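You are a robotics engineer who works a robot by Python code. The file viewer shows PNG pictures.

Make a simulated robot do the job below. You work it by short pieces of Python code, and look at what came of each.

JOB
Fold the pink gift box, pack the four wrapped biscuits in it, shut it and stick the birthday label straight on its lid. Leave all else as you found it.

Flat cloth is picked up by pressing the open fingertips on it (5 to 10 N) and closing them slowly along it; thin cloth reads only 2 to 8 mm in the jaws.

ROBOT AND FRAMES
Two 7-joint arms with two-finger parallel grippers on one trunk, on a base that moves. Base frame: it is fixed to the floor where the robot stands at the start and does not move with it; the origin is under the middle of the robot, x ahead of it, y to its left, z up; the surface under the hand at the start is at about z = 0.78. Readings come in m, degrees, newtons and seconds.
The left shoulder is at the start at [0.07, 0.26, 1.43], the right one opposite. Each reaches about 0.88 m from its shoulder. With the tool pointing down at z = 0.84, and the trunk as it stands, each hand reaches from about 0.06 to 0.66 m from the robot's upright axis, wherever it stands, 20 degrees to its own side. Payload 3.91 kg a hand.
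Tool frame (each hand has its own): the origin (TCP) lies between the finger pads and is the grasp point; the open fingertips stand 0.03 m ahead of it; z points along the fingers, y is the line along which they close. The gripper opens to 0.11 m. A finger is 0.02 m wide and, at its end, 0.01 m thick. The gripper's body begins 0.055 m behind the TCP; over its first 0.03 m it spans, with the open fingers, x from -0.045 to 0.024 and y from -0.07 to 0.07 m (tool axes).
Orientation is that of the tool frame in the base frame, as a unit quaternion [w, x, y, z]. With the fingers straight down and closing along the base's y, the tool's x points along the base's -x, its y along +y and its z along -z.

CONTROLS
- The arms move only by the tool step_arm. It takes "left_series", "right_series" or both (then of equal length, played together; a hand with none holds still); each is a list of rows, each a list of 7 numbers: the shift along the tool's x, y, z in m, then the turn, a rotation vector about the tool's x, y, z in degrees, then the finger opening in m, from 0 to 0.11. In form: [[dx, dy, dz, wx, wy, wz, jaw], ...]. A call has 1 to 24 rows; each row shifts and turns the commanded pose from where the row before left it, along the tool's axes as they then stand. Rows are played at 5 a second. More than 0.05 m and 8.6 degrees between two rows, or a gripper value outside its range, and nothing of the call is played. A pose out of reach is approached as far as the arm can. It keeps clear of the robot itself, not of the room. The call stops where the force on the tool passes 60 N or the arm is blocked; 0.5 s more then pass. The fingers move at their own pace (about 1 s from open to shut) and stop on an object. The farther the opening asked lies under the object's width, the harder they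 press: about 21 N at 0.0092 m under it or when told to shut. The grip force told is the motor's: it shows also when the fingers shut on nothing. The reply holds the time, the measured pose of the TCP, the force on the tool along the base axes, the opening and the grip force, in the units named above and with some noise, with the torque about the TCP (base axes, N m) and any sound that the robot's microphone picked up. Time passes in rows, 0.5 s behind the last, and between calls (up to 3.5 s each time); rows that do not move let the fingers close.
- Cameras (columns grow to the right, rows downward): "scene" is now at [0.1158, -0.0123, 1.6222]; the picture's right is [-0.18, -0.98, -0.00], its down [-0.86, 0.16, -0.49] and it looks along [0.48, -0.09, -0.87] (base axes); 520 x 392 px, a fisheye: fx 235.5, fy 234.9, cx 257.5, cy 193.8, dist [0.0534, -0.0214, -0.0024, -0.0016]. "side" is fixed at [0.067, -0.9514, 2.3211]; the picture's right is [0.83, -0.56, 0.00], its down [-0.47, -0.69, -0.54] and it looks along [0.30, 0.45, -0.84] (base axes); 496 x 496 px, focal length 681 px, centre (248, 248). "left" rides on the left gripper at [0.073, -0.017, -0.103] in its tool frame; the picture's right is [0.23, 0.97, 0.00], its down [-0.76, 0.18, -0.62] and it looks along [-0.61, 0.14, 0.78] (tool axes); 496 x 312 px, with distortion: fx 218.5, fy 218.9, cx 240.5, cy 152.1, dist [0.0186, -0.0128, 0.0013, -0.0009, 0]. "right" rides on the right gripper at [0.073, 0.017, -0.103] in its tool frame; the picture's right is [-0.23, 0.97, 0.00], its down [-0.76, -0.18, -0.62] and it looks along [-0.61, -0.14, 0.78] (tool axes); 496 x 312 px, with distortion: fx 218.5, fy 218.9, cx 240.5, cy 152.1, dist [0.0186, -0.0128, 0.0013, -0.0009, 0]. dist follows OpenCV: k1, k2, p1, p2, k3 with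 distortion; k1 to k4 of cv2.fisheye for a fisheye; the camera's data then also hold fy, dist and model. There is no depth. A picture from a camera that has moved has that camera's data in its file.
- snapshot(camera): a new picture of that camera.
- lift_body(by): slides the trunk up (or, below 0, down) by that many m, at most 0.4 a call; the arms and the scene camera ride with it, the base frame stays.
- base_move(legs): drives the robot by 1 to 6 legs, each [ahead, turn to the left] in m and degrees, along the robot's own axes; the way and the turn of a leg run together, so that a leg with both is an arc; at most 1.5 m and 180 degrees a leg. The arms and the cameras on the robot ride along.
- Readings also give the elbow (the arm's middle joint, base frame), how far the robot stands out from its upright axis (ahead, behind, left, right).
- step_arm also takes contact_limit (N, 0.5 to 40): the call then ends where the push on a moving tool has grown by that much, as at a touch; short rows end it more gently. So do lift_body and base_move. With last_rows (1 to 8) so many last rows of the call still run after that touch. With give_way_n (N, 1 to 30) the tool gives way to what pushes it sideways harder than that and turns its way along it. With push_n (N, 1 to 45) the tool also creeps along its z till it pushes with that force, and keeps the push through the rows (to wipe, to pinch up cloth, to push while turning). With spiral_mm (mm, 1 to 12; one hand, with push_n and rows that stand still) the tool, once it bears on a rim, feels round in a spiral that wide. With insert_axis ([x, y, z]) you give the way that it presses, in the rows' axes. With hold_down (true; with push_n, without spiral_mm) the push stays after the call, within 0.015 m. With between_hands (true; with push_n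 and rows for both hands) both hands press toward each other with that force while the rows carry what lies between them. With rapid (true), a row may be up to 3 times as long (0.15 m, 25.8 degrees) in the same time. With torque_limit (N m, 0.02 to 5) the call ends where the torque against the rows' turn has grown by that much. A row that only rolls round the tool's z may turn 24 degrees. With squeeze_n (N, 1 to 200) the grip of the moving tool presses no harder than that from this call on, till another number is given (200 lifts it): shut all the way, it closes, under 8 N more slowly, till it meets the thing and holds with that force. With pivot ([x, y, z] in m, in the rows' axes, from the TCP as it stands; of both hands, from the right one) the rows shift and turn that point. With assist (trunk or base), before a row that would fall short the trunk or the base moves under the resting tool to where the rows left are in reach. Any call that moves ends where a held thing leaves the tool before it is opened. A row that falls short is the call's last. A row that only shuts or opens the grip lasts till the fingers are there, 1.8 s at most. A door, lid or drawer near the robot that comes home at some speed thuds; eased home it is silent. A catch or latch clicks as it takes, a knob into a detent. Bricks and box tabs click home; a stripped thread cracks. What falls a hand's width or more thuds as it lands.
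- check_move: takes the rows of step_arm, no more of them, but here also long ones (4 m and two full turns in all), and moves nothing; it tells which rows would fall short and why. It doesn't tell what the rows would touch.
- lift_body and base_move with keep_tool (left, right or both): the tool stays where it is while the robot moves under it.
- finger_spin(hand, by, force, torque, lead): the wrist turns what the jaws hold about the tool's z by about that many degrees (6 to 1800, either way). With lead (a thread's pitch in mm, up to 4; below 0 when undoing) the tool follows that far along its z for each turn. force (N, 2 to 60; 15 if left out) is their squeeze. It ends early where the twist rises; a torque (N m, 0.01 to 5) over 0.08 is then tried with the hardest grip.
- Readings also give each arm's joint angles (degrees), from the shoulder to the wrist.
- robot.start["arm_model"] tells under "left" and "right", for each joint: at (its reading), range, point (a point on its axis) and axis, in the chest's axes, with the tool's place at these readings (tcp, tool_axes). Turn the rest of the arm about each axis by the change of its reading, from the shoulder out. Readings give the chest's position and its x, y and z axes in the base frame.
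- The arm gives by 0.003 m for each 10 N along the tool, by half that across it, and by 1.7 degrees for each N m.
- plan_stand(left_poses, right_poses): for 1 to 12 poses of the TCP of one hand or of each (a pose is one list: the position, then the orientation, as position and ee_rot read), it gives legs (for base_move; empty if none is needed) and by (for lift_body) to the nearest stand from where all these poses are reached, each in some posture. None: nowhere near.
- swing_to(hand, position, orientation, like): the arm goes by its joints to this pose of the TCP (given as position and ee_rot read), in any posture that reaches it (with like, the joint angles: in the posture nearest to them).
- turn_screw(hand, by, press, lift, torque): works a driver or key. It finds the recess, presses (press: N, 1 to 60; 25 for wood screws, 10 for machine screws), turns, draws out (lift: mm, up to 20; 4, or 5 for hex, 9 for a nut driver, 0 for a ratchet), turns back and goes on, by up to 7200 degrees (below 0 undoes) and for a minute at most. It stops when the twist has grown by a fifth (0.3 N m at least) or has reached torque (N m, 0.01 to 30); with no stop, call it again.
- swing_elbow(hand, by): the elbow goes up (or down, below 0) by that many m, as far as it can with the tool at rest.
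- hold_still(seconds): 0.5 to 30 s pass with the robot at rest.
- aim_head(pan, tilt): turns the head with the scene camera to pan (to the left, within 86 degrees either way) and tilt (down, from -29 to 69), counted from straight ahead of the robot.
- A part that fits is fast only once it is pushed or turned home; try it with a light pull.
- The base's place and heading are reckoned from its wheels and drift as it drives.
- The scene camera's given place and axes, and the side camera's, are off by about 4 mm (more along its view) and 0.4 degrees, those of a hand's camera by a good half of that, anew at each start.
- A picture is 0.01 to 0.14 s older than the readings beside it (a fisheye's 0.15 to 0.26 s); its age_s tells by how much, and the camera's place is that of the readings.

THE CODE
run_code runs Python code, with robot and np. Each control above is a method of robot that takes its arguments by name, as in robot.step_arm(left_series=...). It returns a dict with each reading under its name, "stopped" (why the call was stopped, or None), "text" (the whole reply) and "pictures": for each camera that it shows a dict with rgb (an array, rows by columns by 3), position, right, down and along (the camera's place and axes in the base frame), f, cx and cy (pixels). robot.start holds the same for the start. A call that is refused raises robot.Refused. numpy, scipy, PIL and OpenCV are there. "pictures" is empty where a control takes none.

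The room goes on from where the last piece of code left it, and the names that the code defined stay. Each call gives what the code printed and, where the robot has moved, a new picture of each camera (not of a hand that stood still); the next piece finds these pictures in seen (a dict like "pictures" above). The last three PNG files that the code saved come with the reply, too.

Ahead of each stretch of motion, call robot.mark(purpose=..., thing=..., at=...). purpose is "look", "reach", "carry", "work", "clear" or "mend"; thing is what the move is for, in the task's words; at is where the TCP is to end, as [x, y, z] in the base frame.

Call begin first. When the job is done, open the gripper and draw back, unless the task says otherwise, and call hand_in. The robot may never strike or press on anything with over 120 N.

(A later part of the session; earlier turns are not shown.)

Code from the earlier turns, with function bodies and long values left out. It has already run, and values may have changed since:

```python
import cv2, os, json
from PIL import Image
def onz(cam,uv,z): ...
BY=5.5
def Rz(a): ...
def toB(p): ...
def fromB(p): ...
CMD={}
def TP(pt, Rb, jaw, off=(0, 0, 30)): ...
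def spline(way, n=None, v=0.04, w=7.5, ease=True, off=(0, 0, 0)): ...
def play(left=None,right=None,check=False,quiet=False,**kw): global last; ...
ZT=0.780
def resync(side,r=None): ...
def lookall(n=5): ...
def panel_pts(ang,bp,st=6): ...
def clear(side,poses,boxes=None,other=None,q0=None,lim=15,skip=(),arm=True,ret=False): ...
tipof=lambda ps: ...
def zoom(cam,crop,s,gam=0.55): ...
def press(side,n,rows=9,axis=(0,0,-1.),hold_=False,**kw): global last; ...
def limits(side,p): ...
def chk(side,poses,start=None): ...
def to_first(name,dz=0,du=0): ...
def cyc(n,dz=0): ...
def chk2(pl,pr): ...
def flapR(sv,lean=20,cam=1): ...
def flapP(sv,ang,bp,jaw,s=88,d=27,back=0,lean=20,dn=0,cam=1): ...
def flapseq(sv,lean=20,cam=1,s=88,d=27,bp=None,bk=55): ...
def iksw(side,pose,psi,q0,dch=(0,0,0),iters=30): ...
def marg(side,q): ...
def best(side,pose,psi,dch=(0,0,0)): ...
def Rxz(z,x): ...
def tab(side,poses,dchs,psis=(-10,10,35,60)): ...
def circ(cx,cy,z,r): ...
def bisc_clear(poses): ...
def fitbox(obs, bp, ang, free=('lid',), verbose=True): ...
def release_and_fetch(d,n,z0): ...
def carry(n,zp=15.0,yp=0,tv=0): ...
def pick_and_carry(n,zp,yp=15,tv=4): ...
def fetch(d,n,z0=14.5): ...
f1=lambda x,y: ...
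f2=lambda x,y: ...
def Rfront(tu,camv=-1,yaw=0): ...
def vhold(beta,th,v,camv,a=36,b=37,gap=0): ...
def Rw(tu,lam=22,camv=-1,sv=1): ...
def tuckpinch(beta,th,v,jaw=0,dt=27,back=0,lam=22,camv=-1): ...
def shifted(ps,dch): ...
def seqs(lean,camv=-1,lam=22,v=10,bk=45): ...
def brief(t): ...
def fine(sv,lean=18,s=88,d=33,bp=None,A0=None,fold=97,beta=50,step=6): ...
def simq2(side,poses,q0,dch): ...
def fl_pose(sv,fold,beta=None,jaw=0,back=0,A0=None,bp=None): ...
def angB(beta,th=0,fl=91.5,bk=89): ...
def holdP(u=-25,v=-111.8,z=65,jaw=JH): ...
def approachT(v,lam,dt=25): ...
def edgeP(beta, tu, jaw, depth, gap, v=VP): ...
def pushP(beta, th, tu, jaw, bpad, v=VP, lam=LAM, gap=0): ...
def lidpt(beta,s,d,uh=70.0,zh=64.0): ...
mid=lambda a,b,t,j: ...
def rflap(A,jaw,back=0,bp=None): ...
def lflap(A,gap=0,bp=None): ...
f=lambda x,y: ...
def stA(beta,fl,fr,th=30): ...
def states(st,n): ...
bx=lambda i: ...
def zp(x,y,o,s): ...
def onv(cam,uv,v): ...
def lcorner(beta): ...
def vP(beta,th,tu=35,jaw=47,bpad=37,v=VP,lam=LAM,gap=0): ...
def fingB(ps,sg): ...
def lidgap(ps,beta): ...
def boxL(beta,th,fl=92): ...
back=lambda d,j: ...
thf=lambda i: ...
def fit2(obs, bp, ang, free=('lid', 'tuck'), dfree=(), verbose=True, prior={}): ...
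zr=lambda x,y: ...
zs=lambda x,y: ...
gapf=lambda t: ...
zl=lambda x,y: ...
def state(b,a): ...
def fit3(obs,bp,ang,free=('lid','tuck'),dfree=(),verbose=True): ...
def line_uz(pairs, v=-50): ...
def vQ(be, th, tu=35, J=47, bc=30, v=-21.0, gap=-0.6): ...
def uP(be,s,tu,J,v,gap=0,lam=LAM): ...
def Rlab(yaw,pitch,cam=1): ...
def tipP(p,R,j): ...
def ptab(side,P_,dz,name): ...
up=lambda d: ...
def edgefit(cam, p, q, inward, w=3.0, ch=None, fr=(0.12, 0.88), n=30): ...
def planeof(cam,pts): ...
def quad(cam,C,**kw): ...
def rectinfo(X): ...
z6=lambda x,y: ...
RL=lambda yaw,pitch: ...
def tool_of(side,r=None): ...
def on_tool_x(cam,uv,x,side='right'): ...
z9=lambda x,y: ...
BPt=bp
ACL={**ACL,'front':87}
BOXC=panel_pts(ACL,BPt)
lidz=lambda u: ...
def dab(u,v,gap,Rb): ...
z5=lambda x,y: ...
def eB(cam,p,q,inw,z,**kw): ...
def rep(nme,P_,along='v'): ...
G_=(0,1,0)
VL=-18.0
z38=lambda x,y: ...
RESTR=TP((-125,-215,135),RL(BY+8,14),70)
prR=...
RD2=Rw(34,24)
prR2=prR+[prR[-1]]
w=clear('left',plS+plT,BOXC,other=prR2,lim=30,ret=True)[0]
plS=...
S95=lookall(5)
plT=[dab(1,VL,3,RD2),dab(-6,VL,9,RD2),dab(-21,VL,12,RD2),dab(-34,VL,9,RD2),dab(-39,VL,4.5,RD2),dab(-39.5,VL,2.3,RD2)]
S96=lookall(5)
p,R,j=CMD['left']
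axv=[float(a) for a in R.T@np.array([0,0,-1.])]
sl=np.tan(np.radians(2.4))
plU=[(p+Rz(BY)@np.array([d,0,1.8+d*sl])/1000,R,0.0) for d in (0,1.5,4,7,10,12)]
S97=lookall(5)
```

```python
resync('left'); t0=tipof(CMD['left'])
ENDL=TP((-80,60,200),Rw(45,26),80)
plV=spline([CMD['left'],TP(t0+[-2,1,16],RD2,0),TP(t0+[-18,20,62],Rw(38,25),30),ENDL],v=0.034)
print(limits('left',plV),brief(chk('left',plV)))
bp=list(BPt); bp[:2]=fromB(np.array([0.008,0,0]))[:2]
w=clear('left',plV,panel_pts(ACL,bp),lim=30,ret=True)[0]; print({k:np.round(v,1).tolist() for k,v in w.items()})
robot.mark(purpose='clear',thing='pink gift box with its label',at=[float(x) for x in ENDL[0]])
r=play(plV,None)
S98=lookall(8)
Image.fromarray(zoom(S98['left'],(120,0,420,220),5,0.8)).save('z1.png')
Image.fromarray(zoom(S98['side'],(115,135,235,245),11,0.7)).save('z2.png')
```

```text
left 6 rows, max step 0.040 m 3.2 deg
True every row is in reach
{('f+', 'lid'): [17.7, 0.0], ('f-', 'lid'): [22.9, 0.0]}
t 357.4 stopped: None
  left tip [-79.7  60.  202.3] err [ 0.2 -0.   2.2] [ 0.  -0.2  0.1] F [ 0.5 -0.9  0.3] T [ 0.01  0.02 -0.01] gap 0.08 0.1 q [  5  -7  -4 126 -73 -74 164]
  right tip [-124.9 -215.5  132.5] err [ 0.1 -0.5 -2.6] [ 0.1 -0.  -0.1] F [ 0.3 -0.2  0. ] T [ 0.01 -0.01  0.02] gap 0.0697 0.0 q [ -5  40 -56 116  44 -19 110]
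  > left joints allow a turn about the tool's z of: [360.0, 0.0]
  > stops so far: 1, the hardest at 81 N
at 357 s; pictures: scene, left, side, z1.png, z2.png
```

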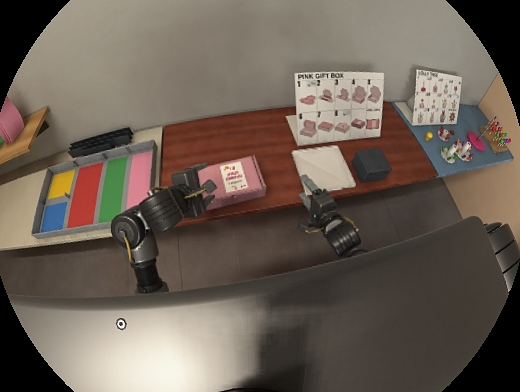

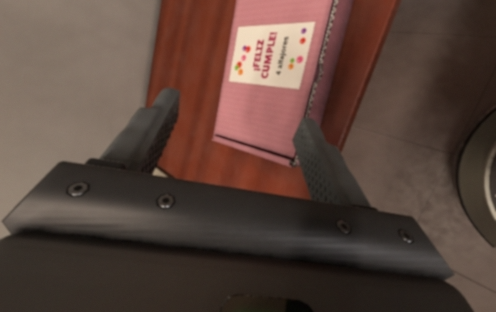

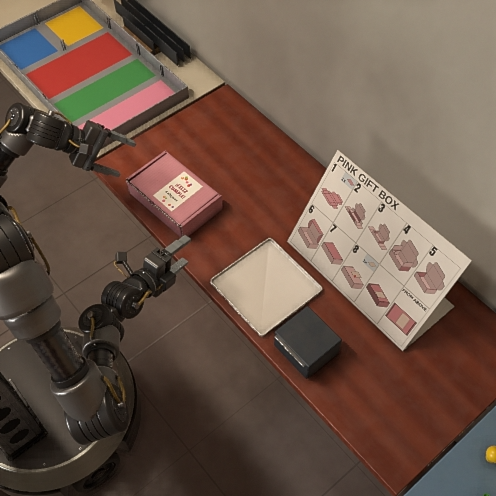

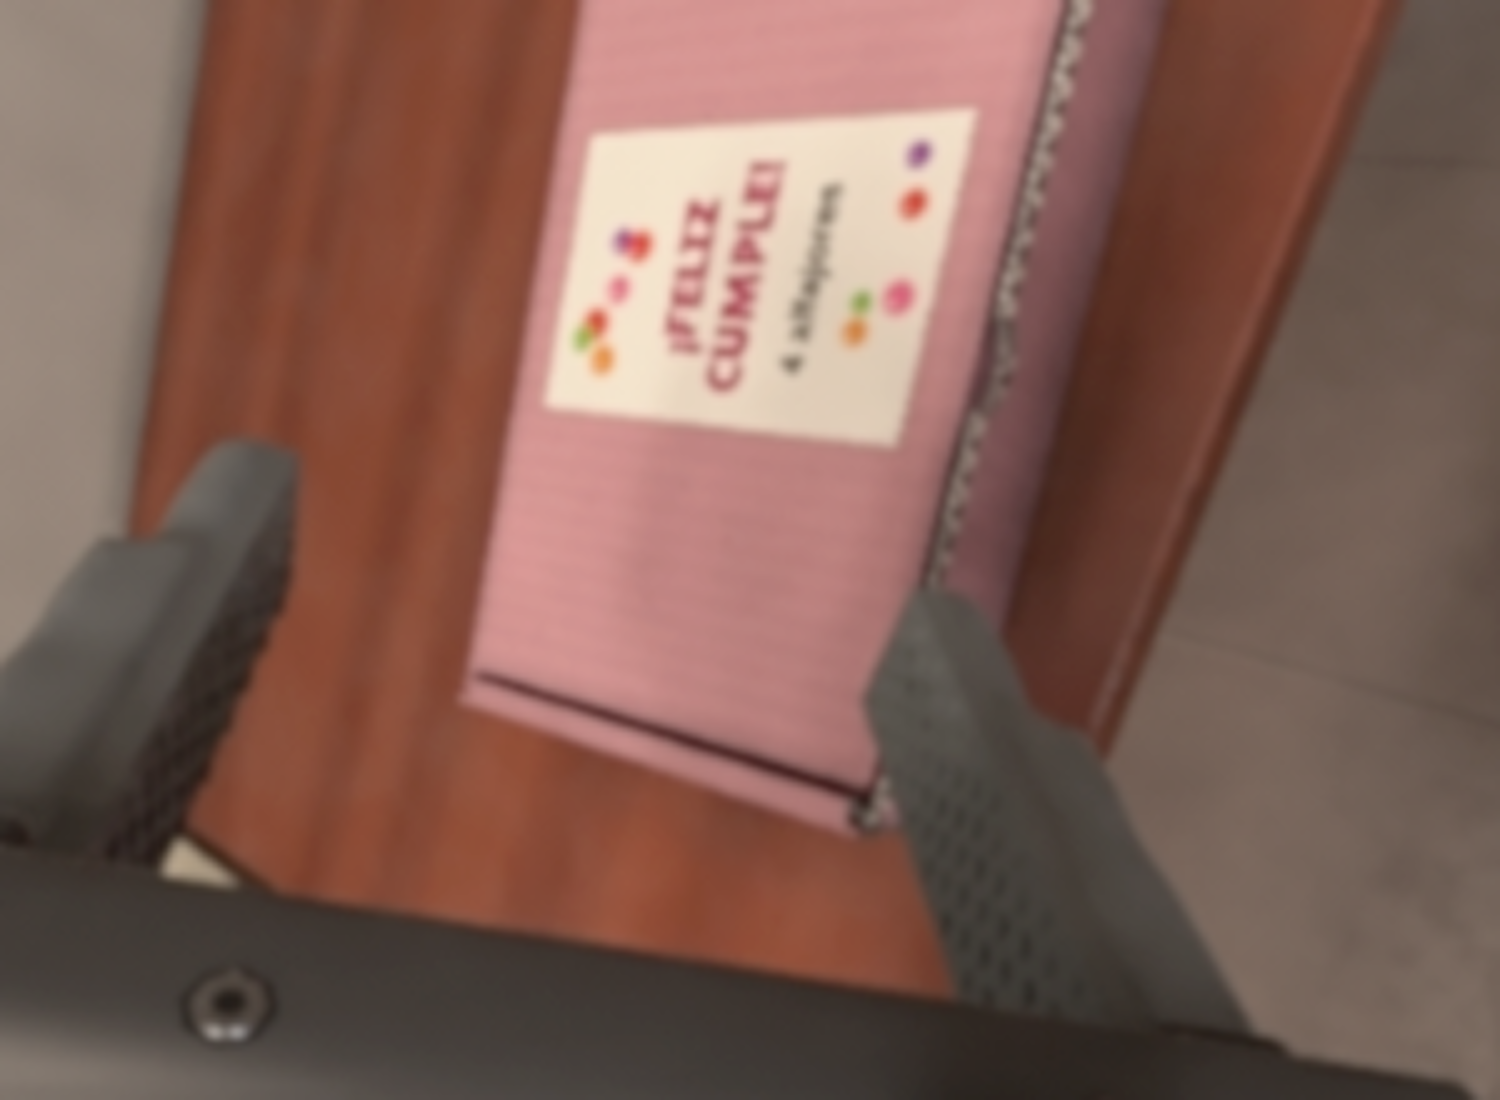

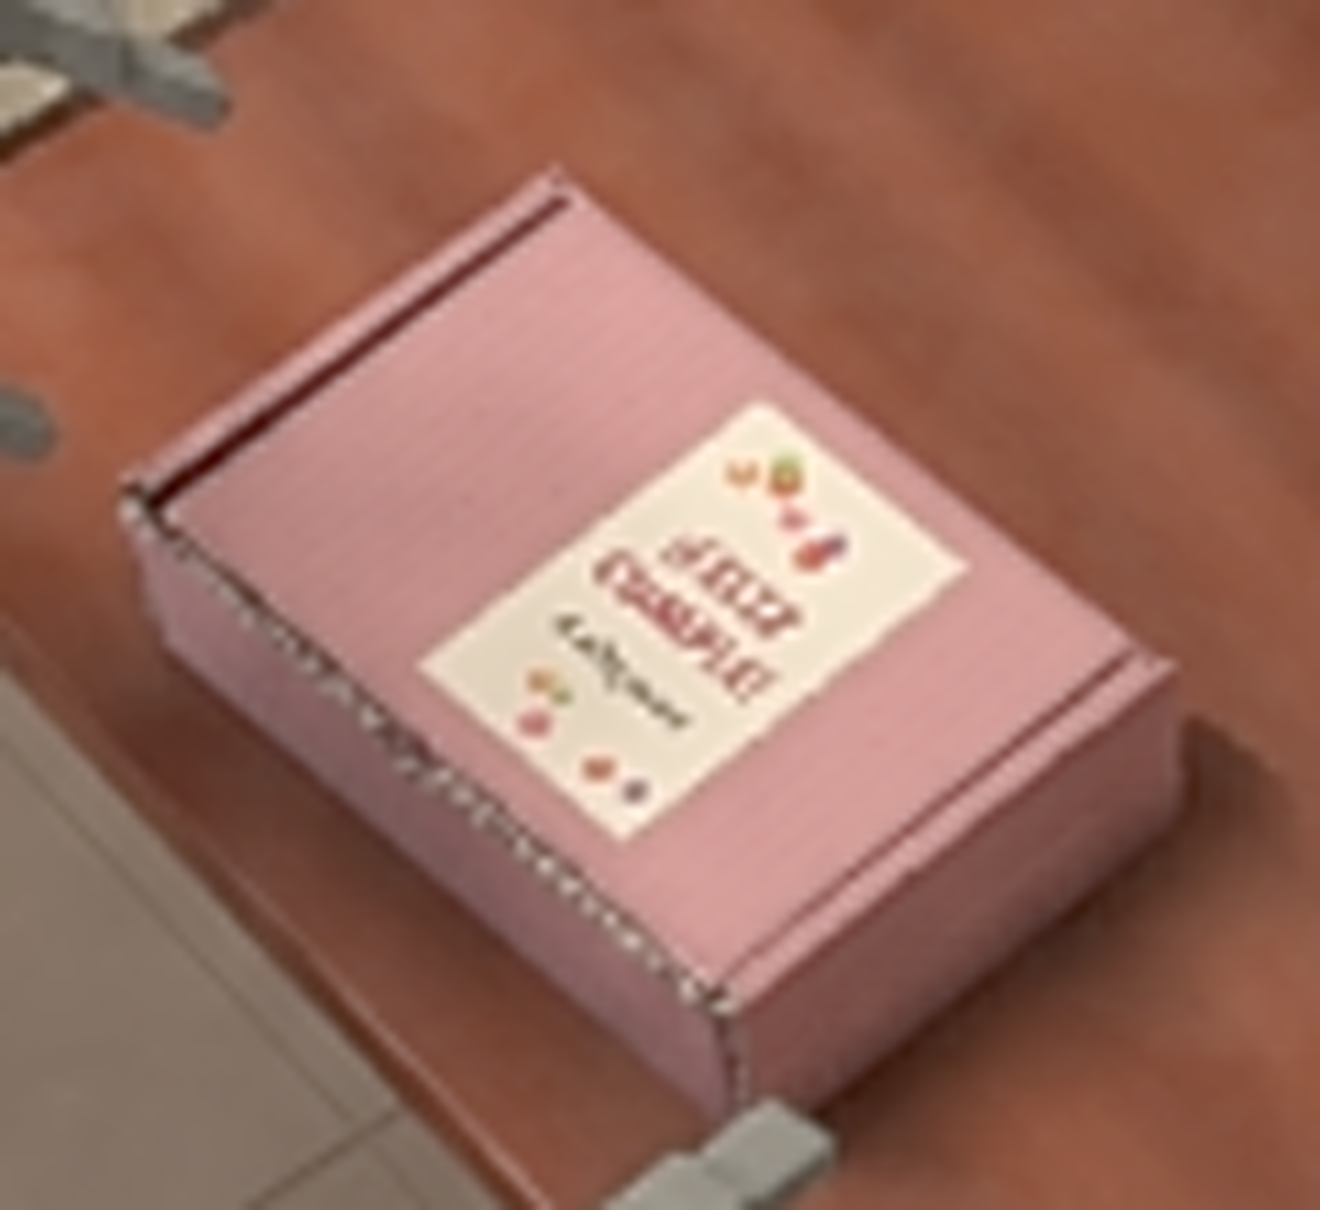

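```python
def onlid(cam,px_):
    z=64.
    for _ in range(4): P_=toB(np.ravel(onz(cam,px_,ZT+z/1000)))*1000; z=lidz(P_[0]-8)
    return P_
def eL(cam,p,q,inw,**kw): return np.array([onlid(cam,x) for x in edgefit(cam,p,q,inw,**kw)])
Lc=S98['left']; zz=lambda x,y:zp(x,y,(120,0),5); c_=zz(750,280)
rep('lid back',eL(Lc,zz(580,5),zz(468,670),c_,w=2,ch=(0,.3,1)))
rep('lid left',eL(Lc,zz(485,670),zz(865,790),c_,w=1.5),'u')
rep('label far',eL(Lc,zz(590,135),zz(545,405),c_,w=2,ch=G_)); rep('label near',eL(Lc,zz(977,107),zz(895,447),c_,w=2,ch=G_))
rep('label right',eL(Lc,zz(590,135),zz(977,107),c_,w=2,ch=G_),'u'); rep('label left',eL(Lc,zz(545,405),zz(895,447),c_,w=2,ch=G_),'u')
# label margin before and after the stroke
for S_,a,b in ((S96,((347,10),(282,645)),((365,228),(327,555))),(S97,((352,10),(293,645)),((372,228),(337,558)))):
    zq=lambda x,y:zp(x,y,(60,0),3.8)
    e1=eB(S_['left'],zq(*a[0]),zq(*a[1]),zq(600,400),65.5,w=2,ch=(0,.3,1)); e2=eB(S_['left'],zq(*b[0]),zq(*b[1]),zq(600,400),65.5,w=2,ch=G_)
    print('margin',round(np.polyval(np.polyfit(e1[:,1],e1[:,0],1),-18)-np.polyval(np.polyfit(e2[:,1],e2[:,0],1),-18),1))
s0=robot.start['pictures']['side']['rgb']; s1=S98['side']['rgb']
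Image.fromarray(cv2.resize(np.concatenate([s0,np.clip(s1,0,255).astype(np.uint8)],1),None,fx=1.8,fy=1.8,interpolation=cv2.INTER_CUBIC)).save('z1.png')
df=np.abs(s0.astype(float)-s1.astype(float)).mean(2)
Image.fromarray(cv2.resize(np.clip(df*4,0,255).astype(np.uint8),None,fx=2,fy=2)).save('z2.png')
```

```text
lid back     angle 1.08  at v=2: 76.2  (rms 0.13)
lid left     angle 0.62  at u=-5: 101.4  (rms 0.06)
label far    angle 1.05  at v=-19: 64.4  (rms 0.14)
label near   angle 0.88  at v=-21: -48.8  (rms 0.09)
label right  angle 1.00  at u=4: -57.3  (rms 0.07)
label left   angle 0.99  at u=2: 18.8  (rms 0.08)
margin 12.3
margin 12.4
at 357 s; pictures: z1.png, z2.png
```

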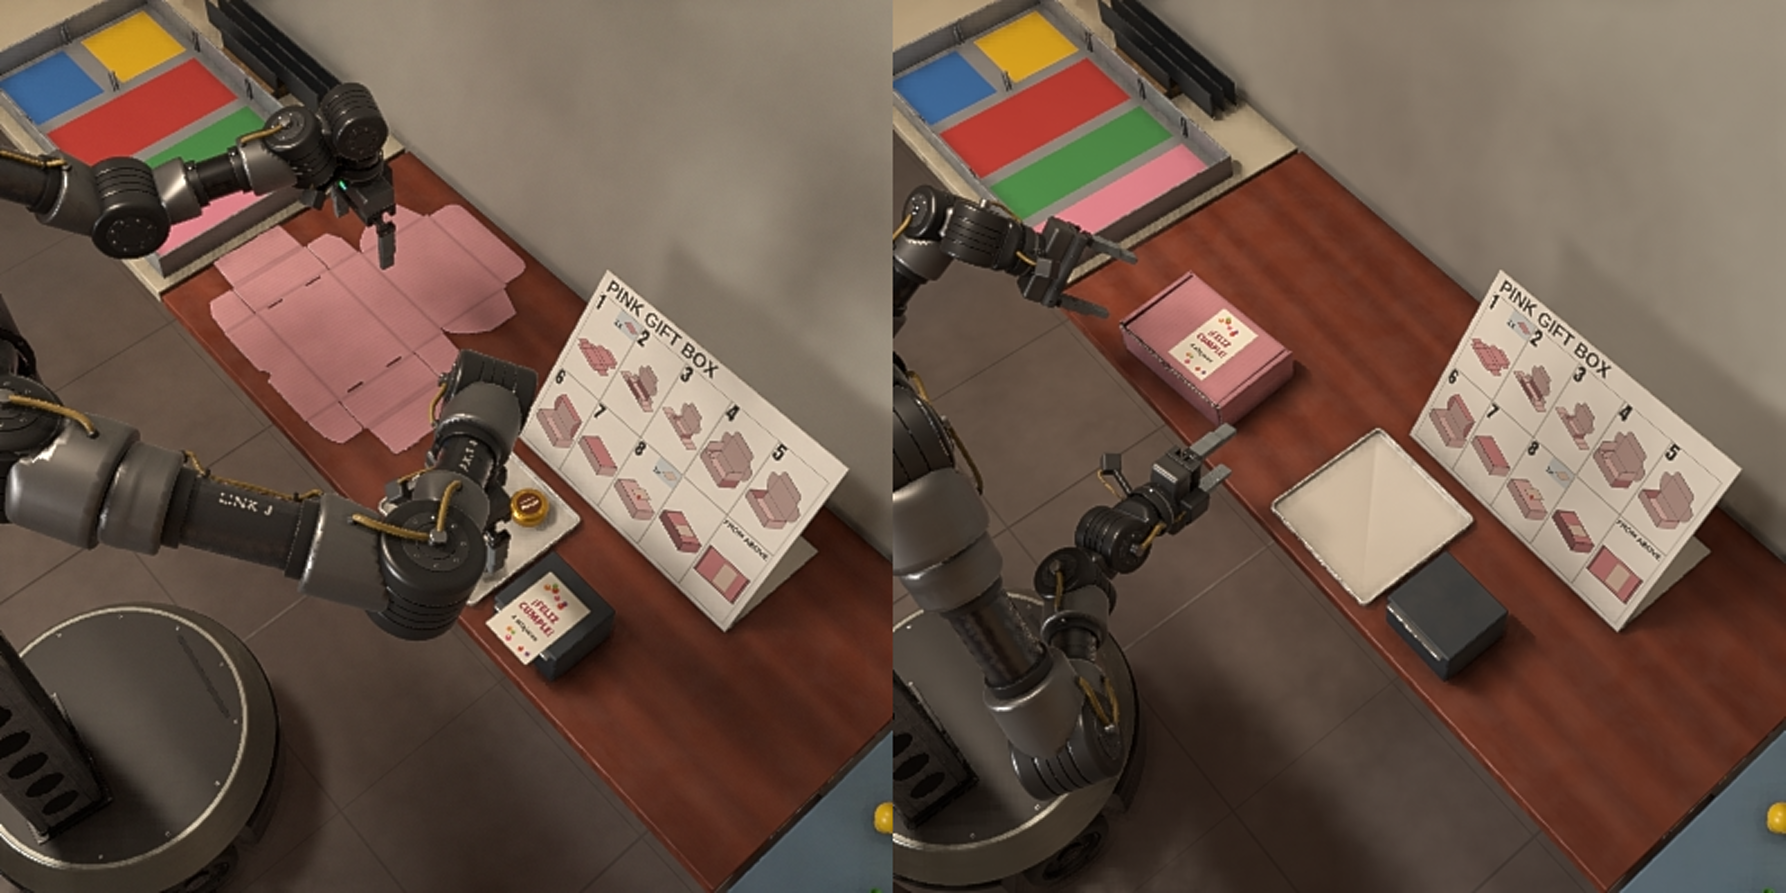

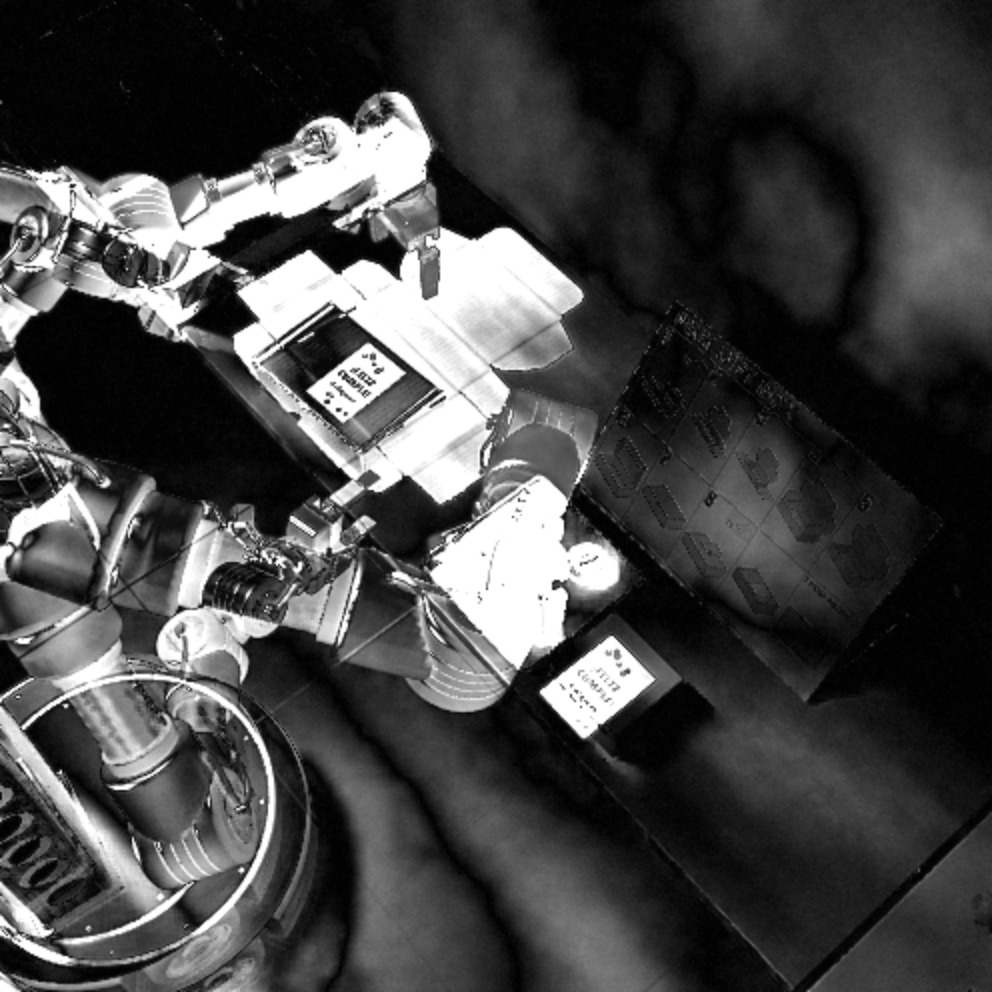

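Request:
hand_in()

```text
Handed in.
```

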